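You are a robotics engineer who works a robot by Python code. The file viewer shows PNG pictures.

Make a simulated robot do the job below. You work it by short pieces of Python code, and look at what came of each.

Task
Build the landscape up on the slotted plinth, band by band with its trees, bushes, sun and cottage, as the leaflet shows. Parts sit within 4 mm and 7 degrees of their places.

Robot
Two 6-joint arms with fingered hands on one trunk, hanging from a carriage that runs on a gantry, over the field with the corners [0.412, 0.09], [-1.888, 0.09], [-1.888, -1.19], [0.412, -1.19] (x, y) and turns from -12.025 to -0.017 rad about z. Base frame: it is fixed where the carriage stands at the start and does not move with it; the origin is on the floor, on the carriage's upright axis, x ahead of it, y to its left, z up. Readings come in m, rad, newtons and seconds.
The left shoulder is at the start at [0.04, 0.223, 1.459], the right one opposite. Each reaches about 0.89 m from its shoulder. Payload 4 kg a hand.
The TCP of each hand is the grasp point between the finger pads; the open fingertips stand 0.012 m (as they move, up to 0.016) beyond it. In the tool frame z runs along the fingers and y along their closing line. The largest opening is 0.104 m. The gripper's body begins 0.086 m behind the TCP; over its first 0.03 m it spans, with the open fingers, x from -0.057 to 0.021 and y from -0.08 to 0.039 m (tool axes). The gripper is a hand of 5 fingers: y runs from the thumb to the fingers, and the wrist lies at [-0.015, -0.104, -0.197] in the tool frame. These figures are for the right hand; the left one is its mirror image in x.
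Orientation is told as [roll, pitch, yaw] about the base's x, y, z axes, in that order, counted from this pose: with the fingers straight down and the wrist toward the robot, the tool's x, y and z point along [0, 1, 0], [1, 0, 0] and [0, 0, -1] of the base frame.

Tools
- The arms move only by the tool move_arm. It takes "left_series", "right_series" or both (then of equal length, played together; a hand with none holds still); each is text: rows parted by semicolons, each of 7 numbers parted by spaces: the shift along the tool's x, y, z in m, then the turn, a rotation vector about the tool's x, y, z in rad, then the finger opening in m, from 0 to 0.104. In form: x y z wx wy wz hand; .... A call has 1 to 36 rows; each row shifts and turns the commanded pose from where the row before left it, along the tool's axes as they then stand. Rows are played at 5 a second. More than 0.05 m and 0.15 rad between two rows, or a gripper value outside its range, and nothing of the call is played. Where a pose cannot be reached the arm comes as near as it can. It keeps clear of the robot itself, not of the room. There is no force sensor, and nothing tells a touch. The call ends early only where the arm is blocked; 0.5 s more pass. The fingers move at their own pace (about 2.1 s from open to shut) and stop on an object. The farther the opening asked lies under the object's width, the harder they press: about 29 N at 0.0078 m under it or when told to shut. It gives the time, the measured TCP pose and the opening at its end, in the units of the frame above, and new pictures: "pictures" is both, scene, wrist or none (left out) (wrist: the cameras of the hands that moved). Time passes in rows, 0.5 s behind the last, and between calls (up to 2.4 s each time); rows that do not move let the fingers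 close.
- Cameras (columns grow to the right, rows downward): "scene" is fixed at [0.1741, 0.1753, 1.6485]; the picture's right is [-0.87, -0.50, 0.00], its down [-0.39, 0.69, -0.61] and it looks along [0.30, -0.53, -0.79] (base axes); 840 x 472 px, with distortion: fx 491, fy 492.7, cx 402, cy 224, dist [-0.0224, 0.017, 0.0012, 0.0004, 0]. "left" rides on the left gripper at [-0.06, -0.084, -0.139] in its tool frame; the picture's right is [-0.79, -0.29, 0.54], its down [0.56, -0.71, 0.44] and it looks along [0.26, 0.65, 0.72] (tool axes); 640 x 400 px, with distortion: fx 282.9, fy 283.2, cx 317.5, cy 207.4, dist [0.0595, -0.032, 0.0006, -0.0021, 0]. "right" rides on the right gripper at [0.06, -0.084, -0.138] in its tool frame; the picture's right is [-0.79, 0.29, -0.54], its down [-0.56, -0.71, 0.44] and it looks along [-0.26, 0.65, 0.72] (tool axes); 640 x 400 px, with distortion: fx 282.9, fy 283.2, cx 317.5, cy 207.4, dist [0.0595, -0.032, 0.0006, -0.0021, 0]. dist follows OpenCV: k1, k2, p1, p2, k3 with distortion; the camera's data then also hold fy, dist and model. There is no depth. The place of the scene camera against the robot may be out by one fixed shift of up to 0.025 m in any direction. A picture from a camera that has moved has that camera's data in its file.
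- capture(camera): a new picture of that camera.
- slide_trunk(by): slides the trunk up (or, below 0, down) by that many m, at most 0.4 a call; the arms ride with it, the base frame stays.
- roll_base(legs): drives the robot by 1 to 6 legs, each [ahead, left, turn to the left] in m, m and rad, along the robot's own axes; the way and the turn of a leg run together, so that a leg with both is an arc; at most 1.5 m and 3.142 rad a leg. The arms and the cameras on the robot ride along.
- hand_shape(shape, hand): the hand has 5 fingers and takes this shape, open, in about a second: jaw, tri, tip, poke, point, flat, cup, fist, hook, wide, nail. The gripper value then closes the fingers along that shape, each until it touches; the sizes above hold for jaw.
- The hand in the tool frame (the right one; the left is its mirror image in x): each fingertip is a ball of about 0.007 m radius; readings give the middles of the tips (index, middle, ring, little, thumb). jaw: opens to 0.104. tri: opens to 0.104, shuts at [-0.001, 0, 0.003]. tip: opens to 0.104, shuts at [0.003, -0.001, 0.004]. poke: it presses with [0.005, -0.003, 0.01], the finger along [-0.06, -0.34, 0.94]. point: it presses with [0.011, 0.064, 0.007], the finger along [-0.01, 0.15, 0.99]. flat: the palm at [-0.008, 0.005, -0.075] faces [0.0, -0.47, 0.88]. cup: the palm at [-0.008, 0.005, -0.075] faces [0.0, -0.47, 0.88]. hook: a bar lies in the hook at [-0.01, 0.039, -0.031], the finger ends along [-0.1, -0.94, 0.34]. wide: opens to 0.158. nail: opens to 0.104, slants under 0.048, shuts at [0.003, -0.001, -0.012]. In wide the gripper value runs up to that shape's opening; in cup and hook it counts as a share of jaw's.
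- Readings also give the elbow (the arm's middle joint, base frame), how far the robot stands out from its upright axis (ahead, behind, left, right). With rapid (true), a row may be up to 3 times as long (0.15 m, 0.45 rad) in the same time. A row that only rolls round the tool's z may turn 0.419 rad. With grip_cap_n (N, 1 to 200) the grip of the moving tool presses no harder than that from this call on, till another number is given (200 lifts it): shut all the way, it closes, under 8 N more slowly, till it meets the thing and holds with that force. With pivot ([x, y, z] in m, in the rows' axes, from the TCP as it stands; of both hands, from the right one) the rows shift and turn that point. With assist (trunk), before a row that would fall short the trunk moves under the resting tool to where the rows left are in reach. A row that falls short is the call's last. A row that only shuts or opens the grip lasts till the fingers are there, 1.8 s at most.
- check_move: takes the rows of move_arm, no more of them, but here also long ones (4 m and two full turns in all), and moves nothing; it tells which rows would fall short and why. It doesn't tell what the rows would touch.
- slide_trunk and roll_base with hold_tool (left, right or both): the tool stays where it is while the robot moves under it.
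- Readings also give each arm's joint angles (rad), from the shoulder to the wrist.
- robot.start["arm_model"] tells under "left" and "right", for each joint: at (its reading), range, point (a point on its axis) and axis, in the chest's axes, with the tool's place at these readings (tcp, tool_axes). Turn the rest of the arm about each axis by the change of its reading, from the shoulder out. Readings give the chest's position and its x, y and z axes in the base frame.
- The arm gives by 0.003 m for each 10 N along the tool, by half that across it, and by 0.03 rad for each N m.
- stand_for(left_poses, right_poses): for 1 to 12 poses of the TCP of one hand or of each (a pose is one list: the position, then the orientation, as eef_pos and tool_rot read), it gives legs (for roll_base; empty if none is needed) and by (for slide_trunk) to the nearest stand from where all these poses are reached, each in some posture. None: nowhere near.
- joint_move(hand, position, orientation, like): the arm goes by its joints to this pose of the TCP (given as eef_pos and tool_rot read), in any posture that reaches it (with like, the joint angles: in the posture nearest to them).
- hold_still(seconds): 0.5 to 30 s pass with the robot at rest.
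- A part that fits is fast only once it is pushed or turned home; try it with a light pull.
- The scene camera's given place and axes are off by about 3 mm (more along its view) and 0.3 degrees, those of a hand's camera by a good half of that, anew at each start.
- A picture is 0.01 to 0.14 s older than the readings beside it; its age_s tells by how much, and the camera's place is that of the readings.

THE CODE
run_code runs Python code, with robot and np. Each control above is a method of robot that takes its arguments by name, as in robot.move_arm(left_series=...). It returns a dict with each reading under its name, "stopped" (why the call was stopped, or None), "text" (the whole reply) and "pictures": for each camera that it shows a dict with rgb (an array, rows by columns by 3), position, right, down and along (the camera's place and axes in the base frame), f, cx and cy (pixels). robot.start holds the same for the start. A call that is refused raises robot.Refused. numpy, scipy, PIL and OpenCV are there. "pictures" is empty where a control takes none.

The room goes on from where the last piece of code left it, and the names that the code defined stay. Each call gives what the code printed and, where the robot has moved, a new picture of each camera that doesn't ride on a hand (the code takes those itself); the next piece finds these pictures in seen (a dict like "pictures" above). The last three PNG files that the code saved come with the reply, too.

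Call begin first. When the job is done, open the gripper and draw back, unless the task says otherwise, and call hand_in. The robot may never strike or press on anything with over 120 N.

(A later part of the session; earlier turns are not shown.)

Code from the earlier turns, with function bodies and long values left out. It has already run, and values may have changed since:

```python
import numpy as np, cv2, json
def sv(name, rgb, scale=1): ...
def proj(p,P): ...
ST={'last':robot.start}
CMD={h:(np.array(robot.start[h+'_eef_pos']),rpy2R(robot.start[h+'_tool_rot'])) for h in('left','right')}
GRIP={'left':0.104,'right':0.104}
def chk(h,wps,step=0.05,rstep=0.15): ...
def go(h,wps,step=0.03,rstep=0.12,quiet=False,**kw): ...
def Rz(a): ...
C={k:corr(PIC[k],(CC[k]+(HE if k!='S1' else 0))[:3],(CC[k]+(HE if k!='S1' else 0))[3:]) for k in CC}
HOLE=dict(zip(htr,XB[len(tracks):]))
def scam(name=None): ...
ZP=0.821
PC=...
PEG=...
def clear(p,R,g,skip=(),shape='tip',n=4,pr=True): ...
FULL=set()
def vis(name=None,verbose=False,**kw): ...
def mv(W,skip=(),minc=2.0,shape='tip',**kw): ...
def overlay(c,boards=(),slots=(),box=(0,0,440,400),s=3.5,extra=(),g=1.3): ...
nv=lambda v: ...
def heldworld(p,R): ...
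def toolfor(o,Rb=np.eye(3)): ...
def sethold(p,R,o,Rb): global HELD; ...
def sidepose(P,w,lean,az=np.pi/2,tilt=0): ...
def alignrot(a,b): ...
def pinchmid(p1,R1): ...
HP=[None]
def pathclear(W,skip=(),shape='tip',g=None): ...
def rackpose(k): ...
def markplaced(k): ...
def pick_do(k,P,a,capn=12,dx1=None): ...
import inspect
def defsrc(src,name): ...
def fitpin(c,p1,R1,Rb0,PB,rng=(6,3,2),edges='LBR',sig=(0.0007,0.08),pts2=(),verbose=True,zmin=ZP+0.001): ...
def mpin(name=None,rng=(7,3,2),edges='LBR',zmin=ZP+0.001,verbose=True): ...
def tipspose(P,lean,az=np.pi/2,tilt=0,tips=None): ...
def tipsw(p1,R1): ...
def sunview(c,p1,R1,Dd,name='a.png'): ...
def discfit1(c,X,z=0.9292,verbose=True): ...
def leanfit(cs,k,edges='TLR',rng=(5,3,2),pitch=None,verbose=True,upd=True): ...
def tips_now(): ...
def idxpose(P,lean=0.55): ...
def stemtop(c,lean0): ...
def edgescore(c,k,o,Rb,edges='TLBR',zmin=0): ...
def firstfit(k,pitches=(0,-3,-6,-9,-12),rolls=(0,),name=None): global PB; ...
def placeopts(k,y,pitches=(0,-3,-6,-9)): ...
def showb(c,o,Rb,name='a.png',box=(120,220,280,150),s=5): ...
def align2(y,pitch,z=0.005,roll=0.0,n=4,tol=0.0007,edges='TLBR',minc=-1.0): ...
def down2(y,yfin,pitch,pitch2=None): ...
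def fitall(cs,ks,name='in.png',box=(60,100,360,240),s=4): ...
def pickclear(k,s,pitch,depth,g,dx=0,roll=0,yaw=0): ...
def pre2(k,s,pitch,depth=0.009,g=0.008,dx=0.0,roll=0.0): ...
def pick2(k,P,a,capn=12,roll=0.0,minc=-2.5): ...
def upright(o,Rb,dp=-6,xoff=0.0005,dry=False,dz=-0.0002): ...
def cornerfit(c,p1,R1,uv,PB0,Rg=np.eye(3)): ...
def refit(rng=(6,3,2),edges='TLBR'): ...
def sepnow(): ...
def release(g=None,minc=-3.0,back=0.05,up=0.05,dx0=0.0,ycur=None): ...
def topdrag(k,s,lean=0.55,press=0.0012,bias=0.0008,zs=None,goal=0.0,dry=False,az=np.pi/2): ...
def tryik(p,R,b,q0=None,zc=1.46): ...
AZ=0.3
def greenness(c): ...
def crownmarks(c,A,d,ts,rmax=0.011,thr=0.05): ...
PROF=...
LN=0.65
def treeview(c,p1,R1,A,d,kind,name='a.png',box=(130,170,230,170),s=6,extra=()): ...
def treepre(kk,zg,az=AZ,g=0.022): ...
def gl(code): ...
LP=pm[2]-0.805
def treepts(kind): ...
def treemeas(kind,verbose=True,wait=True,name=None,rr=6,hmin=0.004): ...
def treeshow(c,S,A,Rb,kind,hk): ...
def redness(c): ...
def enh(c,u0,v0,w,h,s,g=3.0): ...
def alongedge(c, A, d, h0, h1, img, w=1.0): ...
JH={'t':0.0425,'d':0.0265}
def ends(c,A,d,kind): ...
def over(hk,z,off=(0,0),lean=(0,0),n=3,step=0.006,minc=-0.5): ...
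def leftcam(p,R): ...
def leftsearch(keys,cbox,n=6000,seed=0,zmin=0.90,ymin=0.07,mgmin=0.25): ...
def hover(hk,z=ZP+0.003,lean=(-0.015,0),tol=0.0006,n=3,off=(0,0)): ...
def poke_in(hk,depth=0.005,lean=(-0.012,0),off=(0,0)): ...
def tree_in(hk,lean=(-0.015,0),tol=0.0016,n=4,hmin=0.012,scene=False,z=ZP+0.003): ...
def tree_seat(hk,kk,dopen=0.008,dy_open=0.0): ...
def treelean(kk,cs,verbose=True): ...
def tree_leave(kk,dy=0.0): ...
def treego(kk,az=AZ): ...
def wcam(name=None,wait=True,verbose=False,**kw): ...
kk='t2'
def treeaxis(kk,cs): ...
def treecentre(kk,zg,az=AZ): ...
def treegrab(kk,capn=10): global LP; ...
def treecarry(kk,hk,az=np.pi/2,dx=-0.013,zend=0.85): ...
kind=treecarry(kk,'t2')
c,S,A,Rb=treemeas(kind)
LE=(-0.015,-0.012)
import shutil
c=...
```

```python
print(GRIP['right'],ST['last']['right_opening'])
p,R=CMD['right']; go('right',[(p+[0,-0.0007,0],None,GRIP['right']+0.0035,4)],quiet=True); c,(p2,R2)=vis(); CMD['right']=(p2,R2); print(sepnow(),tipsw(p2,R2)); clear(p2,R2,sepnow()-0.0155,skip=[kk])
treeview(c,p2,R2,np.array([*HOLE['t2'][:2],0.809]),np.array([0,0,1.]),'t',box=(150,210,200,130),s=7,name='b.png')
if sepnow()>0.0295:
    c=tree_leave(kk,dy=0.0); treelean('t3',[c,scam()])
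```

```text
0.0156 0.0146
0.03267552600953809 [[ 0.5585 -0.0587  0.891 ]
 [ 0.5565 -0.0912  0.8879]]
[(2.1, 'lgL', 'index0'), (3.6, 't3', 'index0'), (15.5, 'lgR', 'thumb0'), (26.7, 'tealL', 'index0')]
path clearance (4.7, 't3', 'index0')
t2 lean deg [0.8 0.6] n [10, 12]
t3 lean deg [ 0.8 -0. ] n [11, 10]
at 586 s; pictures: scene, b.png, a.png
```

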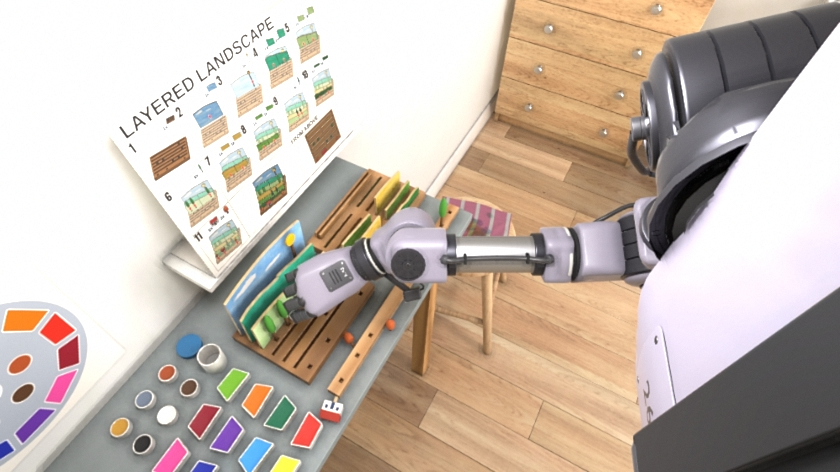

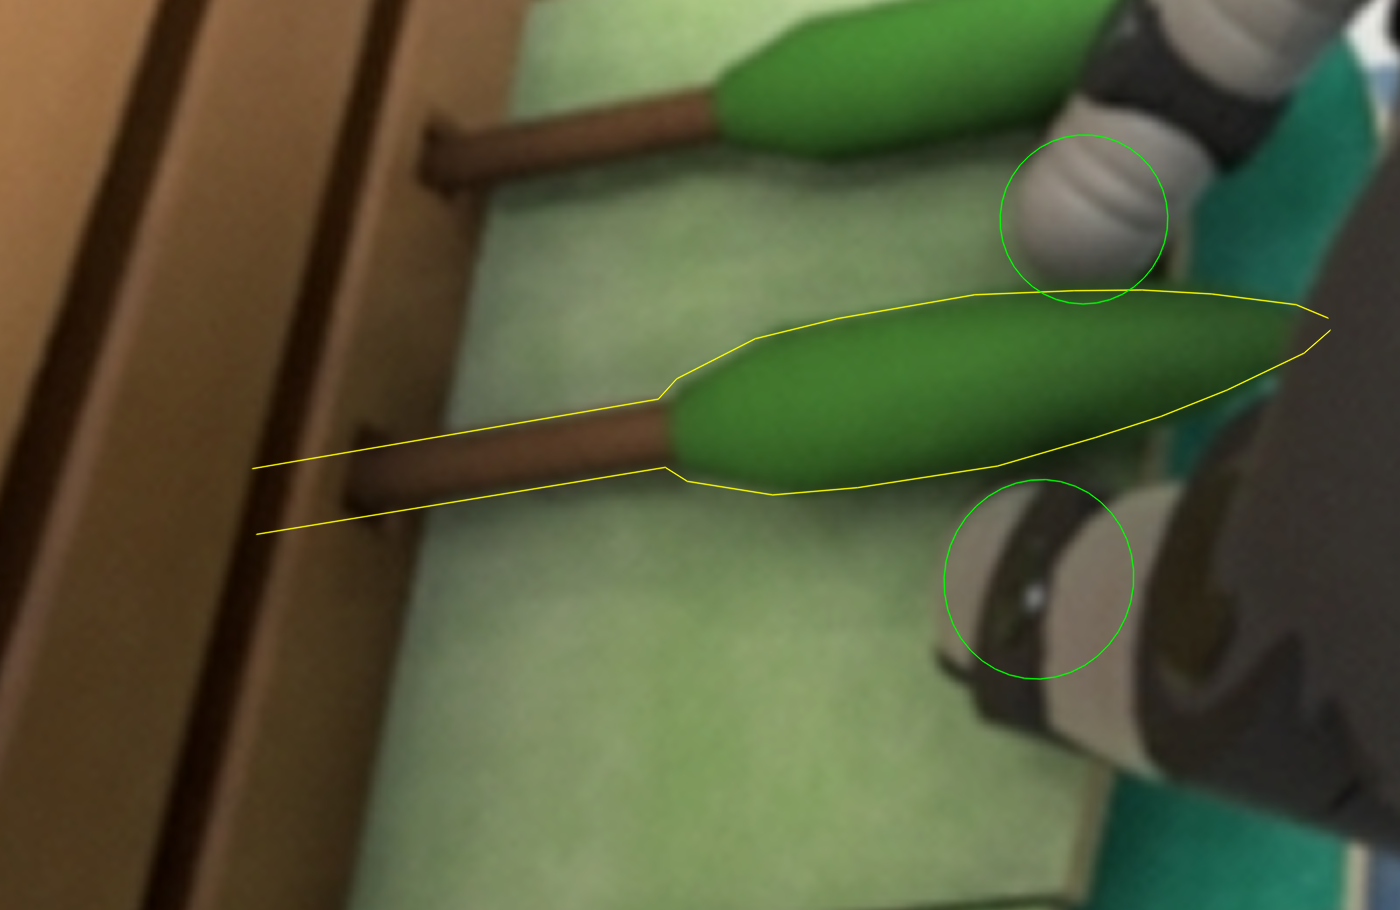

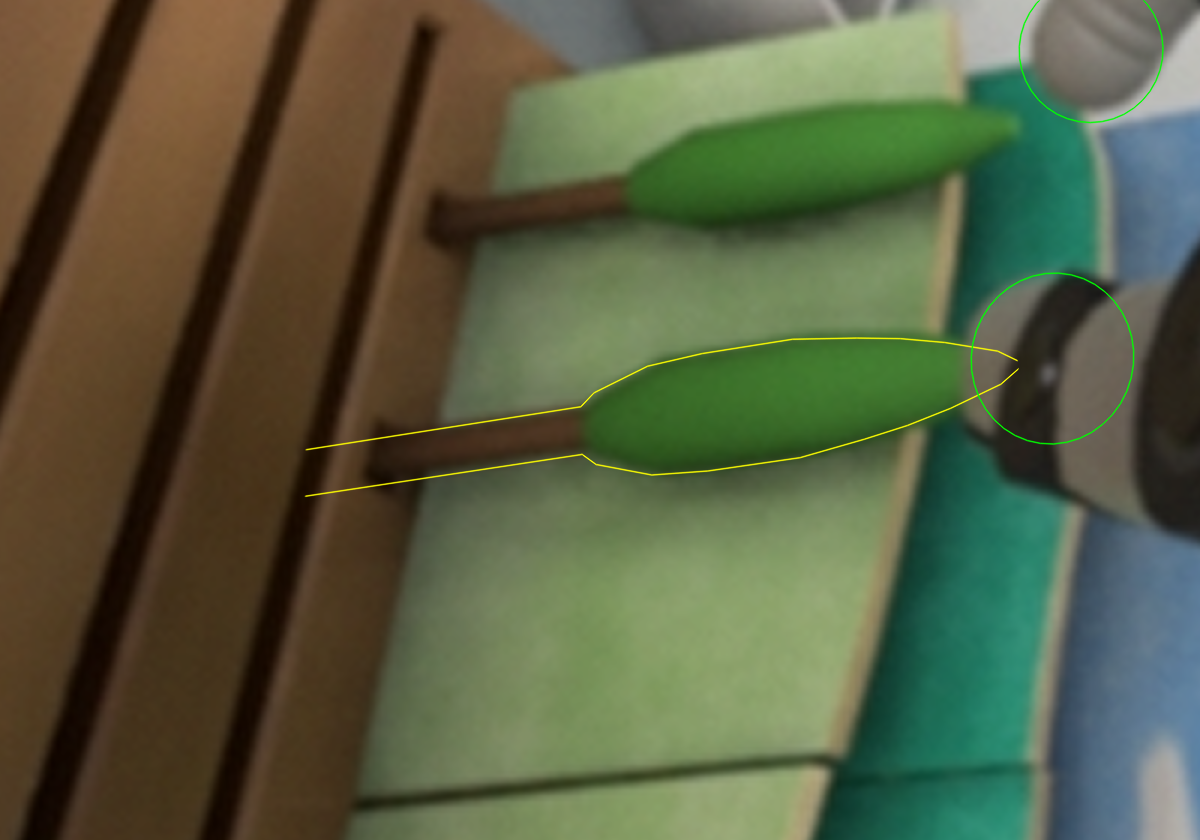

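```python
kk='t1'; treego(kk); P,w=treepre(kk,0.883)
```

```text
path clearance (18.6, 't1', 'thumb0')
t1 shift mm [-0.7  0.3] 9
path clearance (4.5, 't1', 'index0')
 servo 0 err mm [-0.9 -0.8  0.7] mrad [0.9 3.7 0.5]
 servo 1 err mm [ 0.  -0.5 -0.5] mrad [0.3 3.1 0.9]
tips [[ 0.4339 -0.4142  0.8827]
 [ 0.3986 -0.4225  0.8812]] axis from mid: along 0.8 across -1.0
at 596 s; pictures: scene, a.png
```

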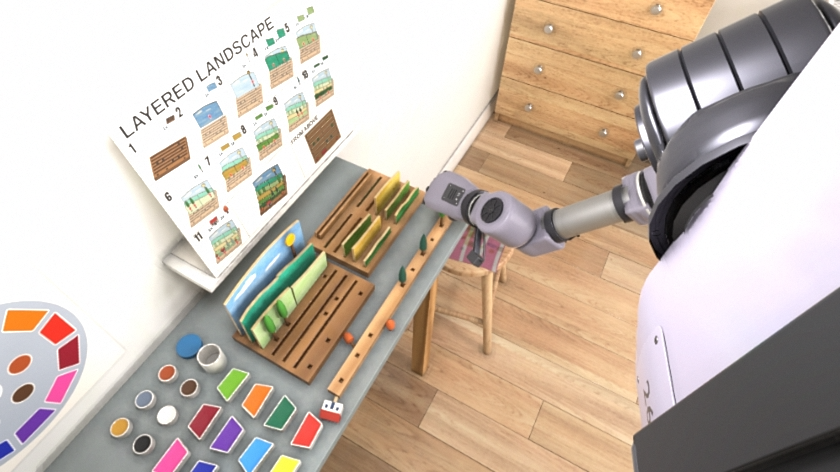

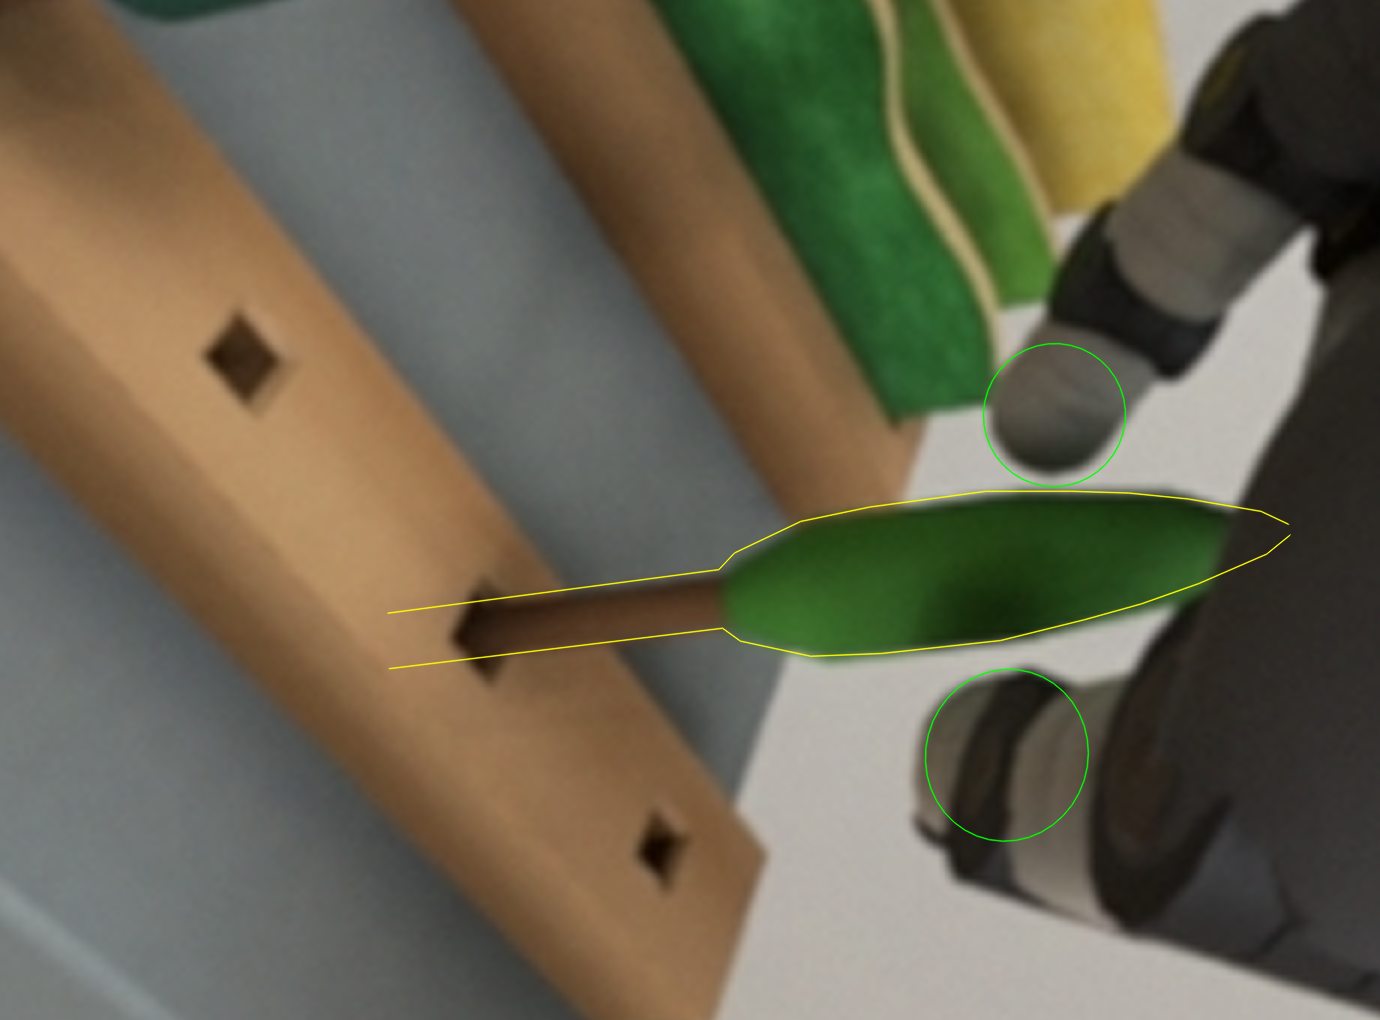

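```python
c,(p1,R1)=vis(); PEG[kk]['pos']=treeaxis(kk,[c]); treecentre(kk,0.883)
treegrab(kk); kind=treecarry(kk,'t3'); FULL.add('t3')
c,S,A,Rb=treemeas(kind); treeshow(c,S,A,Rb,kind,'t3'); print(c.get('ny'))
```

```text
t1 shift mm [ 0.3 -0.9] 3
 servo 0 err mm [-0.2  0.3 -0.5] mrad [0.2 3.  0.9]
t1 shift mm [ 0.  -0.1] 3
axis from mid: along 0.9 across -0.1
closed 0.0061 0.024 pinch off [-0.5 -0.7]
lifted 0.024
path clearance (18.1, 'lgR', 'held')
right hand would fall short: row 3, 11, 12, 13 (row 3: joint 1 at its end (1 is at the shoulder); short by 0.019 m and 0.122 rad; another posture of the arm reaches the last pose; with assist the robot looks for a place from which the rows are in reach)
right fingertips at the last pose, as now bent (base frame): [[0.546, -0.18, 0.925], [0.516, -0.197, 0.983], [0.525, -0.204, 0.998], [0.534, -0.212, 1.01], [0.545, -0.204, 0.927]]
Traceback (most recent call last):
  File "code173", line 2, in <module>
    treegrab(kk); kind=treecarry(kk,'t3'); FULL.add('t3')
                       ~~~~~~~~~^^^^^^^^^
  File "code168", line 14, in treecarry
    mv(W,step=0.015,rstep=0.08,minc=1.5,quiet=True); return kind
    ~~^^^^^^^^^^^^^^^^^^^^^^^^^^^^^^^^^^^^^^^^^^^^^
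  File "code34", line 23, in mv
    return safego('right',W,**kw)
  File "code12", line 8, in safego
    print(c['text']); raise RuntimeError('not reachable')
                      ^^^^^^^^^^^^^^^^^^^^^^^^^^^^^^^^^^^
RuntimeError: not reachable
at 603 s; pictures: scene, a.png, b.png
```

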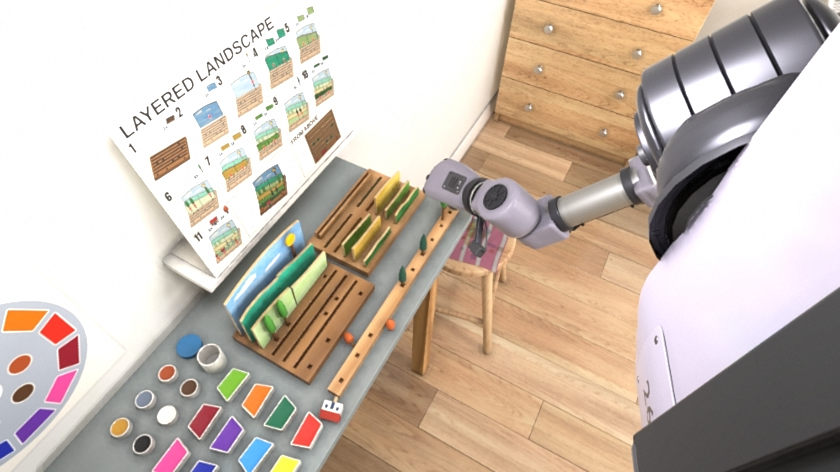

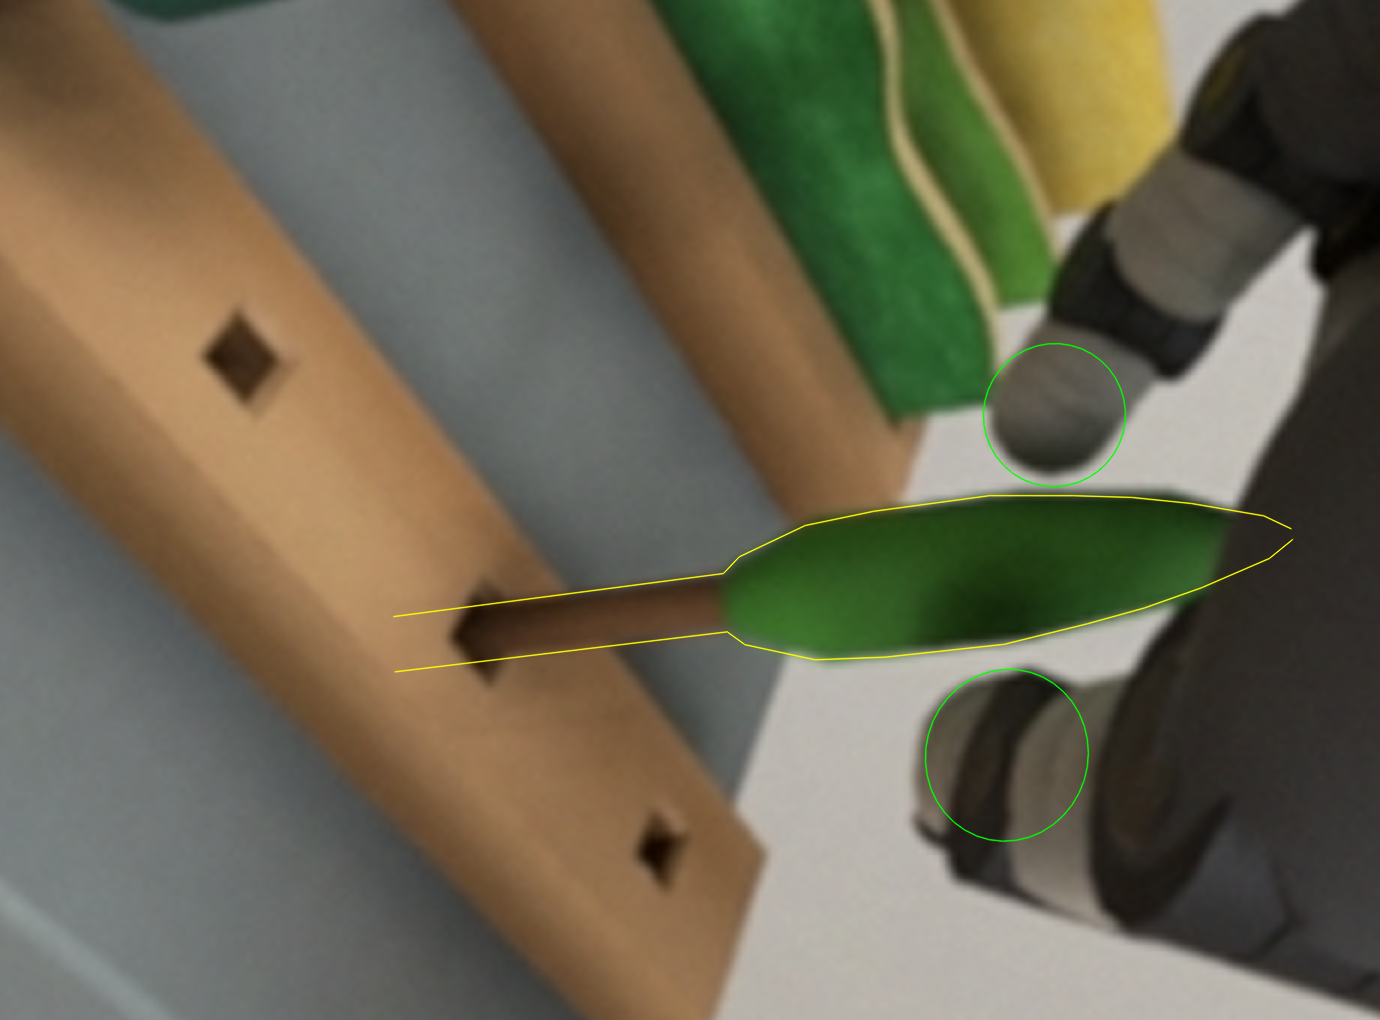

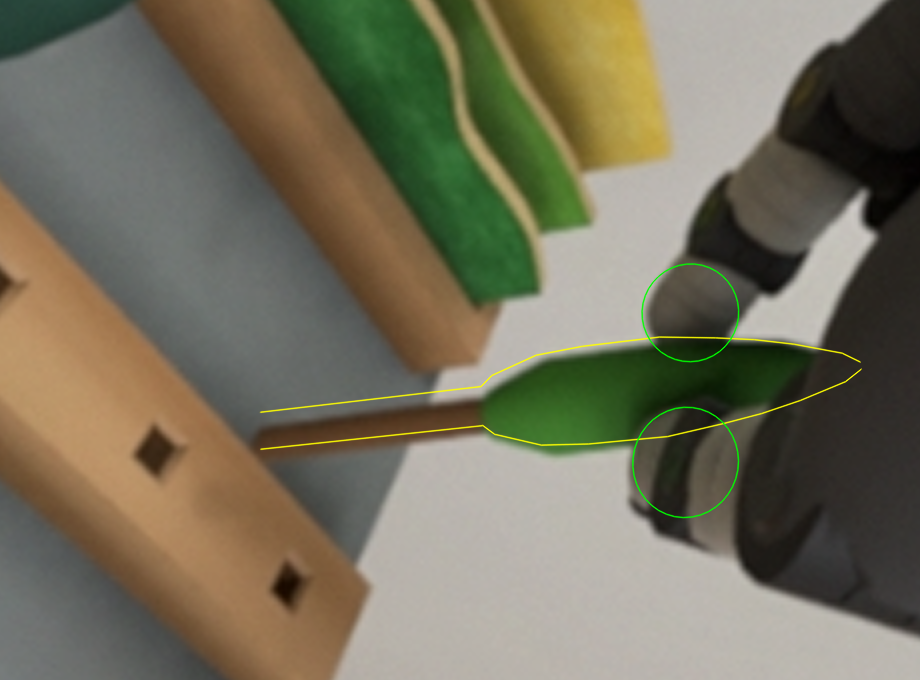

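```python
def treecarry(kk,hk,az=np.pi/2,dx=-0.013,zend=0.85,zc=0.905,xm=0.49,dry=False):
    kind=PEG[kk]['kind']; PEG[kk]['pos']=None; HP[0]=treepts(kind); p,R=CMD['right']; o,Rb=heldworld(p,R); H=HOLE[hk]
    Rt=alignrot(Rb[:,2],np.array([0,0,1.]))@Rb; R2=Rz(az-AZ)@Rt
    W=[(p+[0,0,zc-o[2]],None),toolfor([xm-0.02,-0.17,zc],Rt),toolfor([xm,-0.11,zc-0.02],Rz((az-AZ)*0.5)@Rt),toolfor([H[0]+dx-0.015,-0.12,zc-0.03],R2),toolfor([H[0]+dx-0.005,H[1],zend+0.015],R2),toolfor([H[0]+dx,H[1],zend],R2)]
    if dry: print(pathclear(W)); chk('right',W); return
    mv(W,step=0.015,rstep=0.08,minc=1.5,quiet=True); return kind
kind=treecarry(kk,'t3'); FULL.add('t3')
c,S,A,Rb=treemeas(kind); treeshow(c,S,A,Rb,kind,'t3'); print(c.get('ny'))
```

```text
path clearance (18.1, 'lgR', 'held')
  tip [ 0.546  -0.1923  0.8497] lean deg [-1.8  1.1] shift [ 2.6 -2.7 -0.2 -0.9] n 12 2 end -3.3 lag [-2.   0.4 -0.4] thumb [-0.0001, -0.0131, 0.0031] t 613.1
2
at 613 s; pictures: scene, a.png, c.png
```

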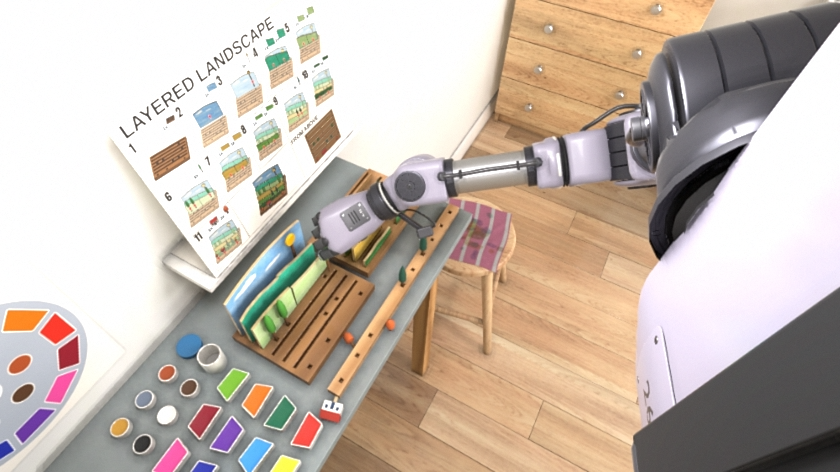

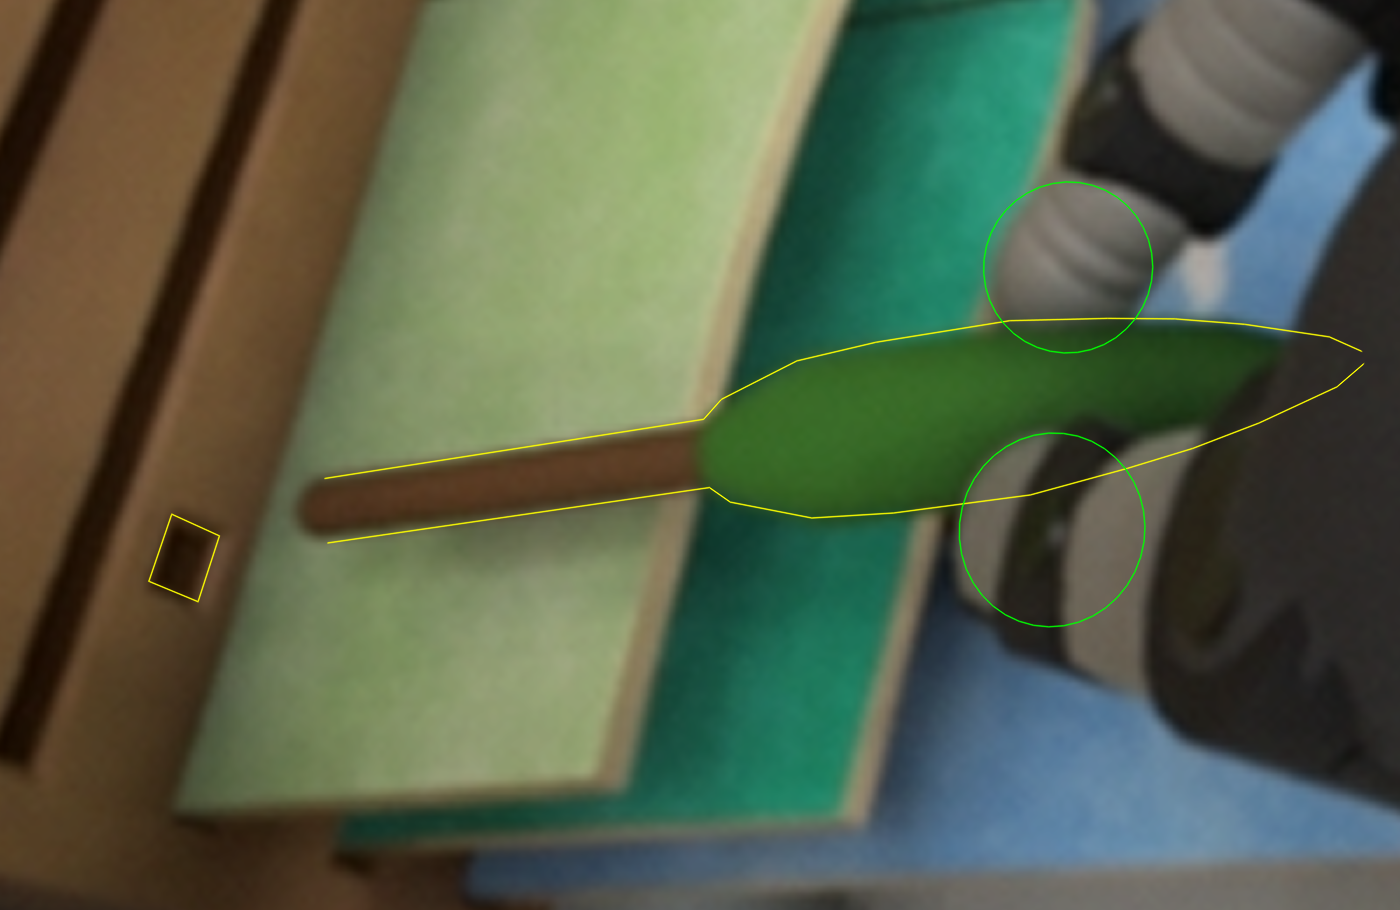

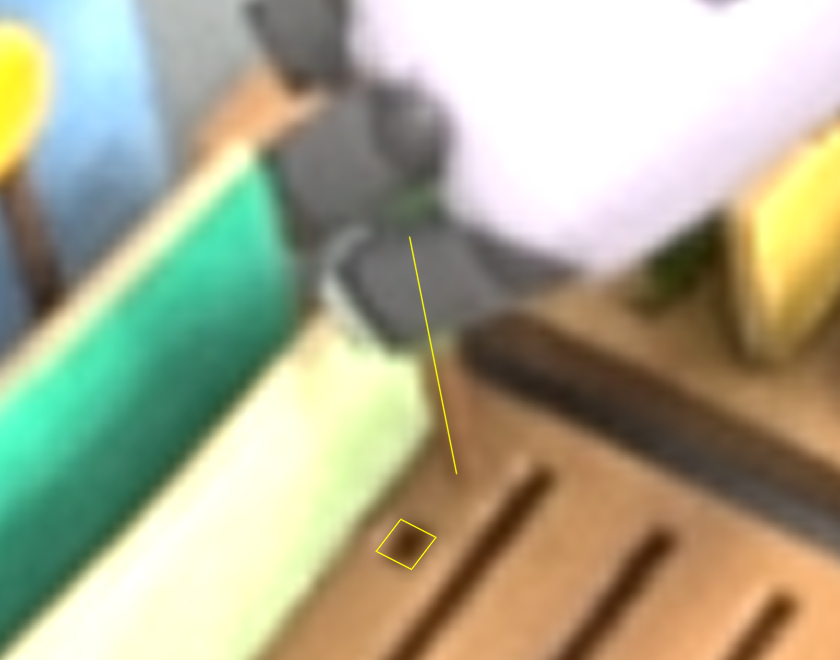

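```python
us=proj(S,A)[0]; b_=(int(us[0])-12,int(us[1])-15); im=enh(S,*b_,25,22,28,1.3)
for dd,col in ((0,(255,255,0)),(-0.003,(0,255,255))):
    A_=A+np.array([0.92,0.39,0])*dd; B_=A+Rb[:,2]*LP
    for P_ in (A_,A_+(B_-A_)*0.25,A_+(B_-A_)*0.45):
        u_=(proj(S,P_)[0]-b_)*28+13.5; cv2.circle(im,(int(u_[0]),int(u_[1])),3,col,-1); cv2.circle(im,(int(u_[0])+700,int(u_[1])),3,col,-1)
sv('b.png',im); e_=ends(c,A,Rb[:,2],kind); print('junction',((e_[3]-proj(c,A+Rb[:,2]*JH['t'])[0])@e_[6]).round(2),LP)
```

```text
junction -1.84 0.07701358154776683
at 613 s; pictures: b.png
```

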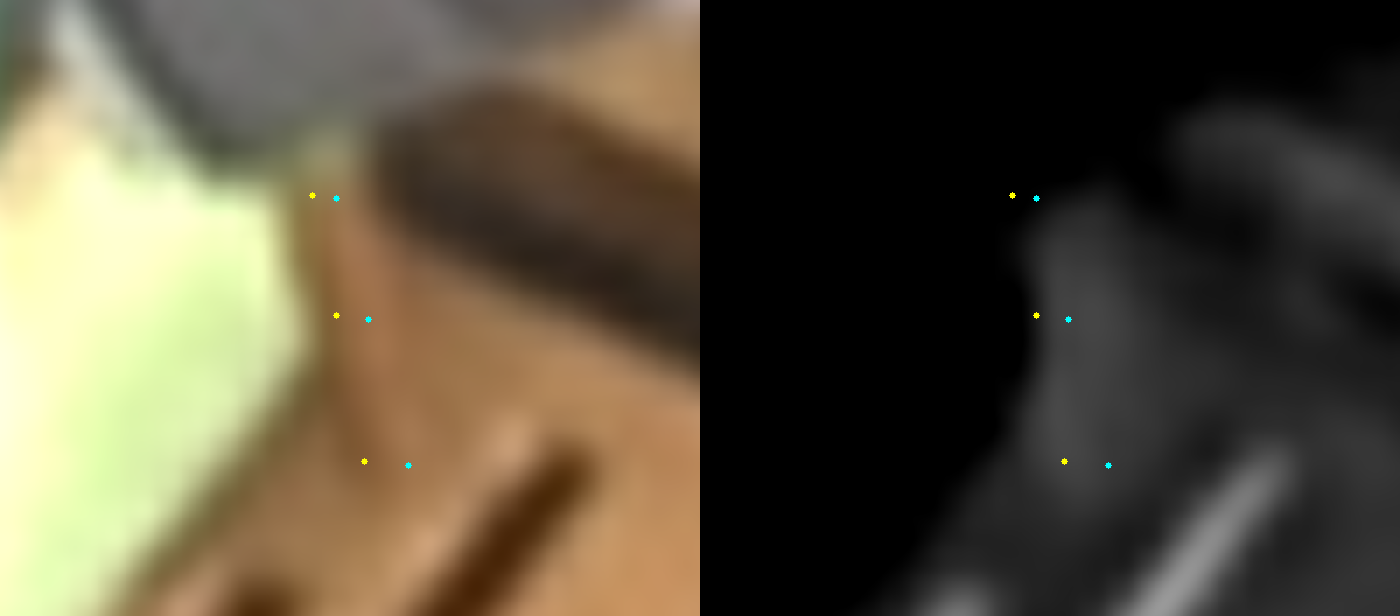

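```python
p1,R1=CMD['right']; B_=A+Rb[:,2]*LP; A2=A+np.array([0.92,0.39,0])*(-0.0017); sethold(p1,R1,A2,alignrot(Rb[:,2],nv(B_-A2))@Rb)
LE=(-0.015,0.0)
over('t3',ZP+0.014,off=(-0.003,0),lean=LE); over('t3',ZP+0.003,lean=LE)
out=tree_in('t3',lean=LE,n=6)
```

```text
clearance (8.6, 'lgR', 'held')
  clearance (2.8, 'lgR', 'held')
  tip [ 0.5594 -0.1908  0.8229] lean deg [-0.6  0.5] shift [-0.  -0.3  0.1 -0. ] n 13 0 end None lag [ 0.9  0.1 -1.1] thumb [-0.0001, -0.0131, 0.0031] t 615.8
  err [ 0.7 -0.6] ny 1
lag [ 0.6 -0.8  0. ] tip [ 0.5593 -0.1911  0.817 ] junction moved px [ 0. -0.] [-0.0001 -0.0131  0.0031]
at 618 s; pictures: scene, a.png, c.png
```

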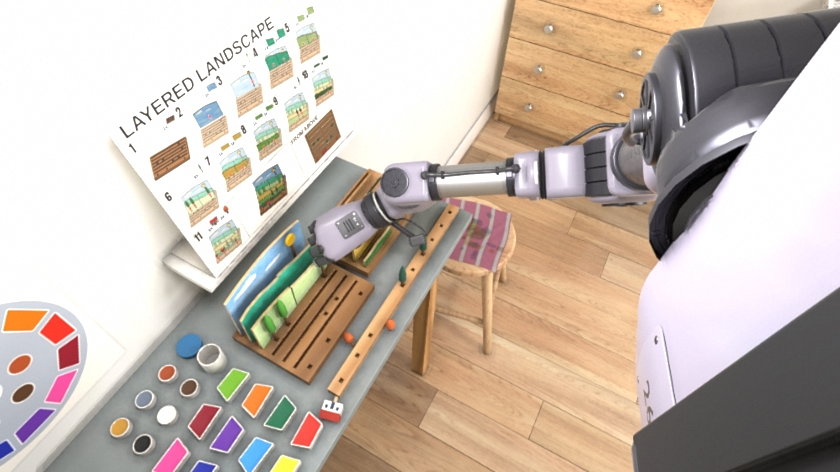

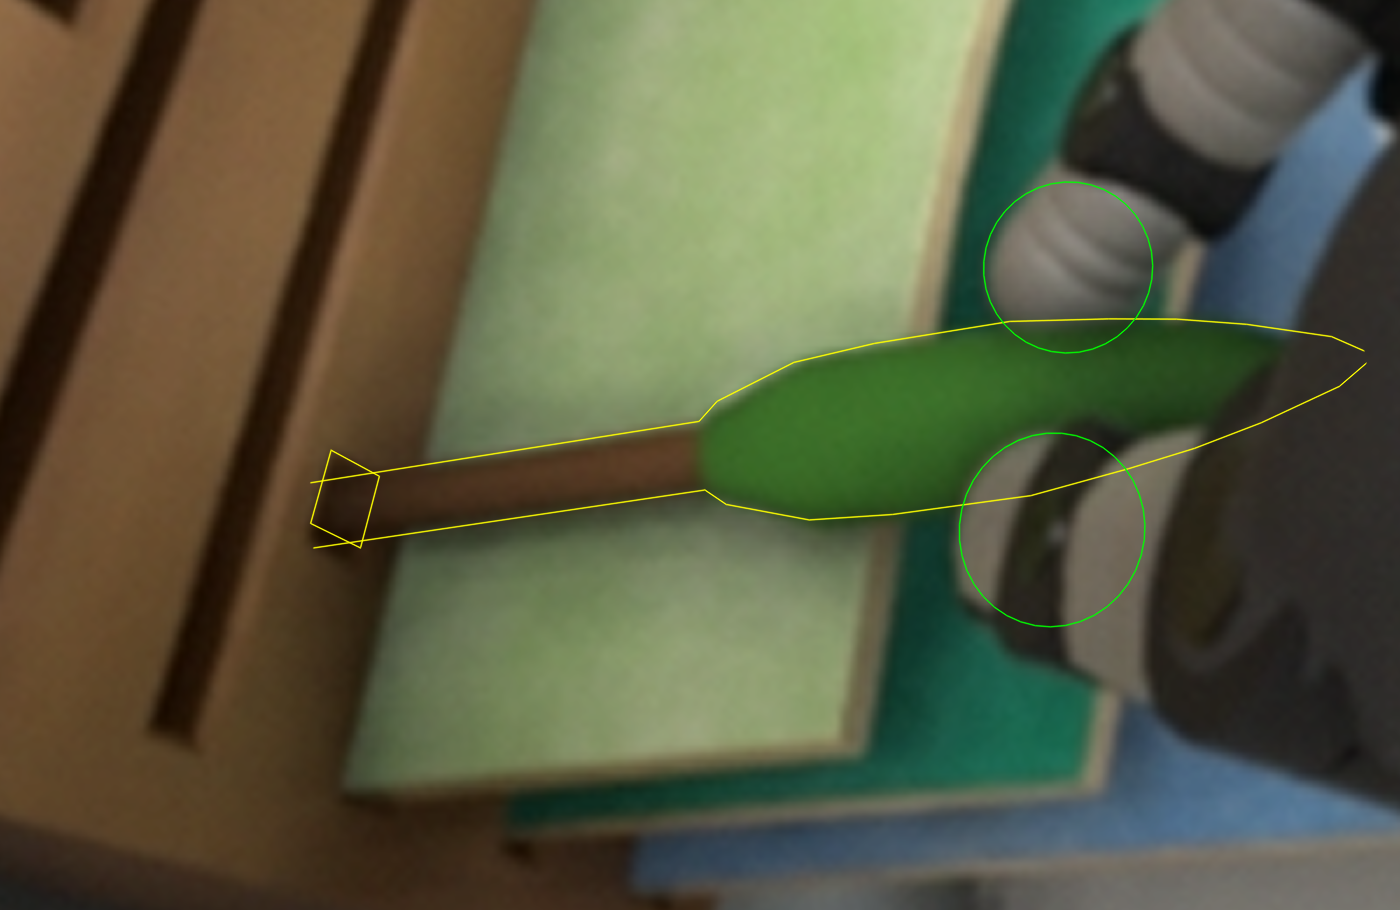

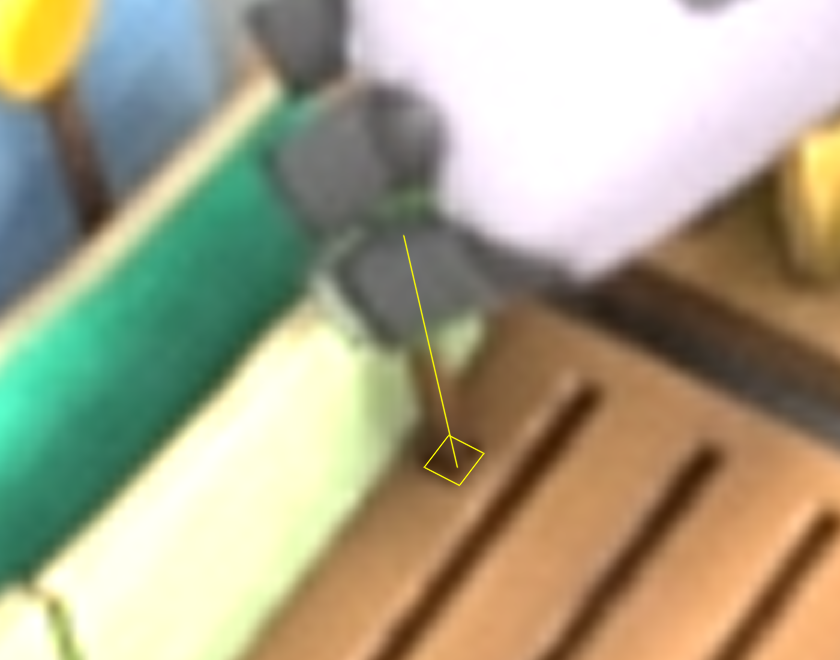

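```python
src=inspect.getsource(tree_seat)
src=src.replace("g=round(s0-0.0145+dopen,4)","g=gopen").replace("dopen=0.008","gopen=0.0195").replace("d=np.r_[H[:2]-pm[:2],","d=np.r_[H[:2]+off-pm[:2],").replace("dy_open=0.0):","dy_open=0.0,off=(0,0)):")
defsrc(src,'tree_seat')
c=tree_seat('t3',kk,off=(0,-0.0006)); shutil.copy('a.png','b.png')
if sepnow()>0.0295:
    c=tree_leave(kk,dy=0.0); leanfit([c],'lgR')
```

```text
move [ 0.6 -1.1 -8.3]
lag [0.6 0.1 1. ] pinch off [ 0.3 -1.5]
sep 0.0221 -> 0.034 tips [[ 0.5593 -0.1735  0.8869]
 [ 0.5567 -0.2073  0.8848]]
path clearance (11.4, 'lgR', 'thumb0')
t1 lean deg [ 5.1 -1.9] n [5, 6]
  fit lgR {'T': (13, -0.06), 'L': (0, None), 'R': (6, -0.1)} out 0
  bottom [ 0.5699 -0.1635  0.8091] rpy deg [0.  6.5 0. ] shift [ 0.  -1.   0.1]
at 625 s; pictures: scene, b.png, a.png
```

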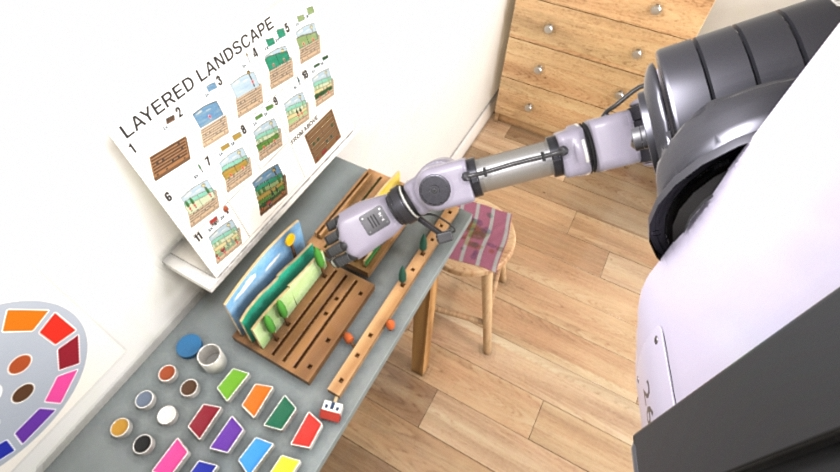

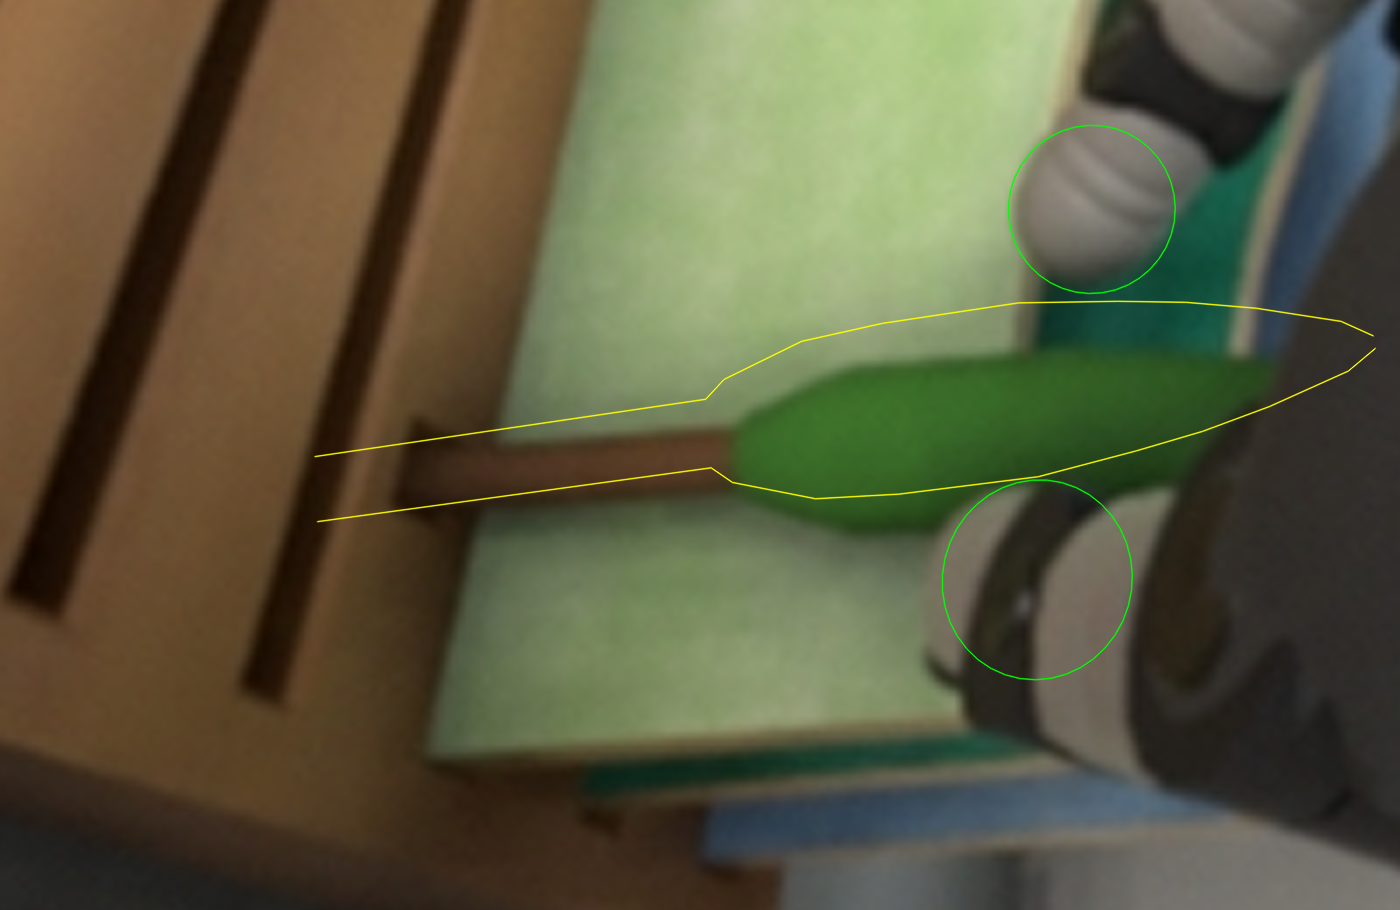

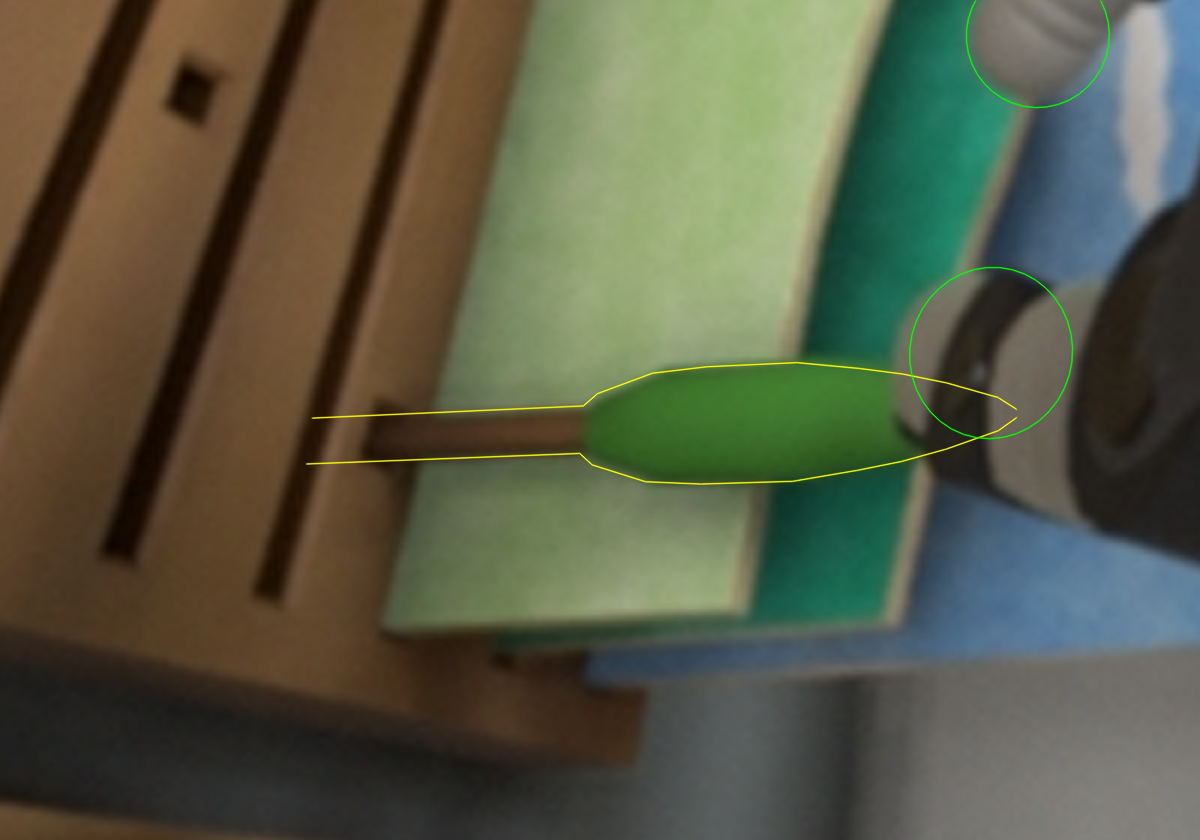

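```python
c1=C['t1_in']
p,R=CMD['right']; mv([sidepose(np.array([0.525,-0.16,0.95]),0.013,LN,az=1.0)],step=0.015,quiet=True)
c2=wcam('v4',verbose=True); S=scam()
for l0 in (-0.03,0.02,0.06):
    PC['lgR']['lean']=l0; o,Rb=leanfit([c1,c2],'lgR'); print(edgescore(c1,'lgR',o,Rb,'TR'),edgescore(c2,'lgR',o,Rb,'TLR'))
l=treelean('t1',[c1,c2,S]); leanfit([c1,c2],'tealR')
piv=np.array([*PEG['t1']['pos'],0.815]); d=nv([*l,1]); zz,rs=PROF['t']; e_=nv(np.cross(d,piv+d*0.06-c2['position'])); h_=zz-0.811
sv('a.png',overlay(c2,[('lgR',o,Rb)],box=(80,150,300,250),s=4.5,extra=[piv+np.outer(h_,d)+np.outer(rs,e_),piv+np.outer(h_,d)-np.outer(rs,e_)]))
```

```text
path clearance (57.3, 't1', 'thumb0')
loc: leaf 0 holes ['d1', 'd2', 'b1', 'cot', 'b2'] slots 47 corr [ 1.3 -0.8 -0.1  0.5  1.6  1.1] rms 0.39 0.16
  fit lgR {'T': (19, -0.38), 'L': (3, -1.18), 'R': (0, None)} out 8
  fit lgR {'T': (18, -0.13), 'L': (19, 0.04), 'R': (0, None)} out 0
  bottom [ 0.57   -0.1606  0.8101] rpy deg [-0.   4.9  0. ] shift [-0.   1.9  1.1]
18 33
  fit lgR {'T': (14, -0.17), 'L': (0, None), 'R': (7, -0.12)} out 0
  fit lgR {'T': (15, 0.15), 'L': (0, None), 'R': (10, 0.06)} out 0
  bottom [ 0.57   -0.1635  0.8093] rpy deg [0.  5.8 0. ] shift [ 0.  -1.   0.2]
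20 24
  fit lgR {'T': (15, -0.13), 'L': (0, None), 'R': (7, -0.12)} out 0
  fit lgR {'T': (17, 0.06), 'L': (0, None), 'R': (10, 0.05)} out 0
  bottom [ 0.57   -0.1635  0.8092] rpy deg [0.  5.9 0. ] shift [ 0.  -1.   0.2]
20 24
t1 lean deg [ 5.9 -1.7] n [5, 7, 0]
  fit tealR {'T': (7, 0.14), 'L': (3, 0.16), 'R': (7, -0.25)} out 11
  fit tealR {'T': (23, 0.12), 'L': (0, -2.13), 'R': (5, 0.57)} out 2
  bottom [ 0.5943 -0.1621  0.8084] rpy deg [-0.   1.5  0. ] shift [ 0.   0.1 -0.6]
at 627 s; pictures: scene, a.png
```

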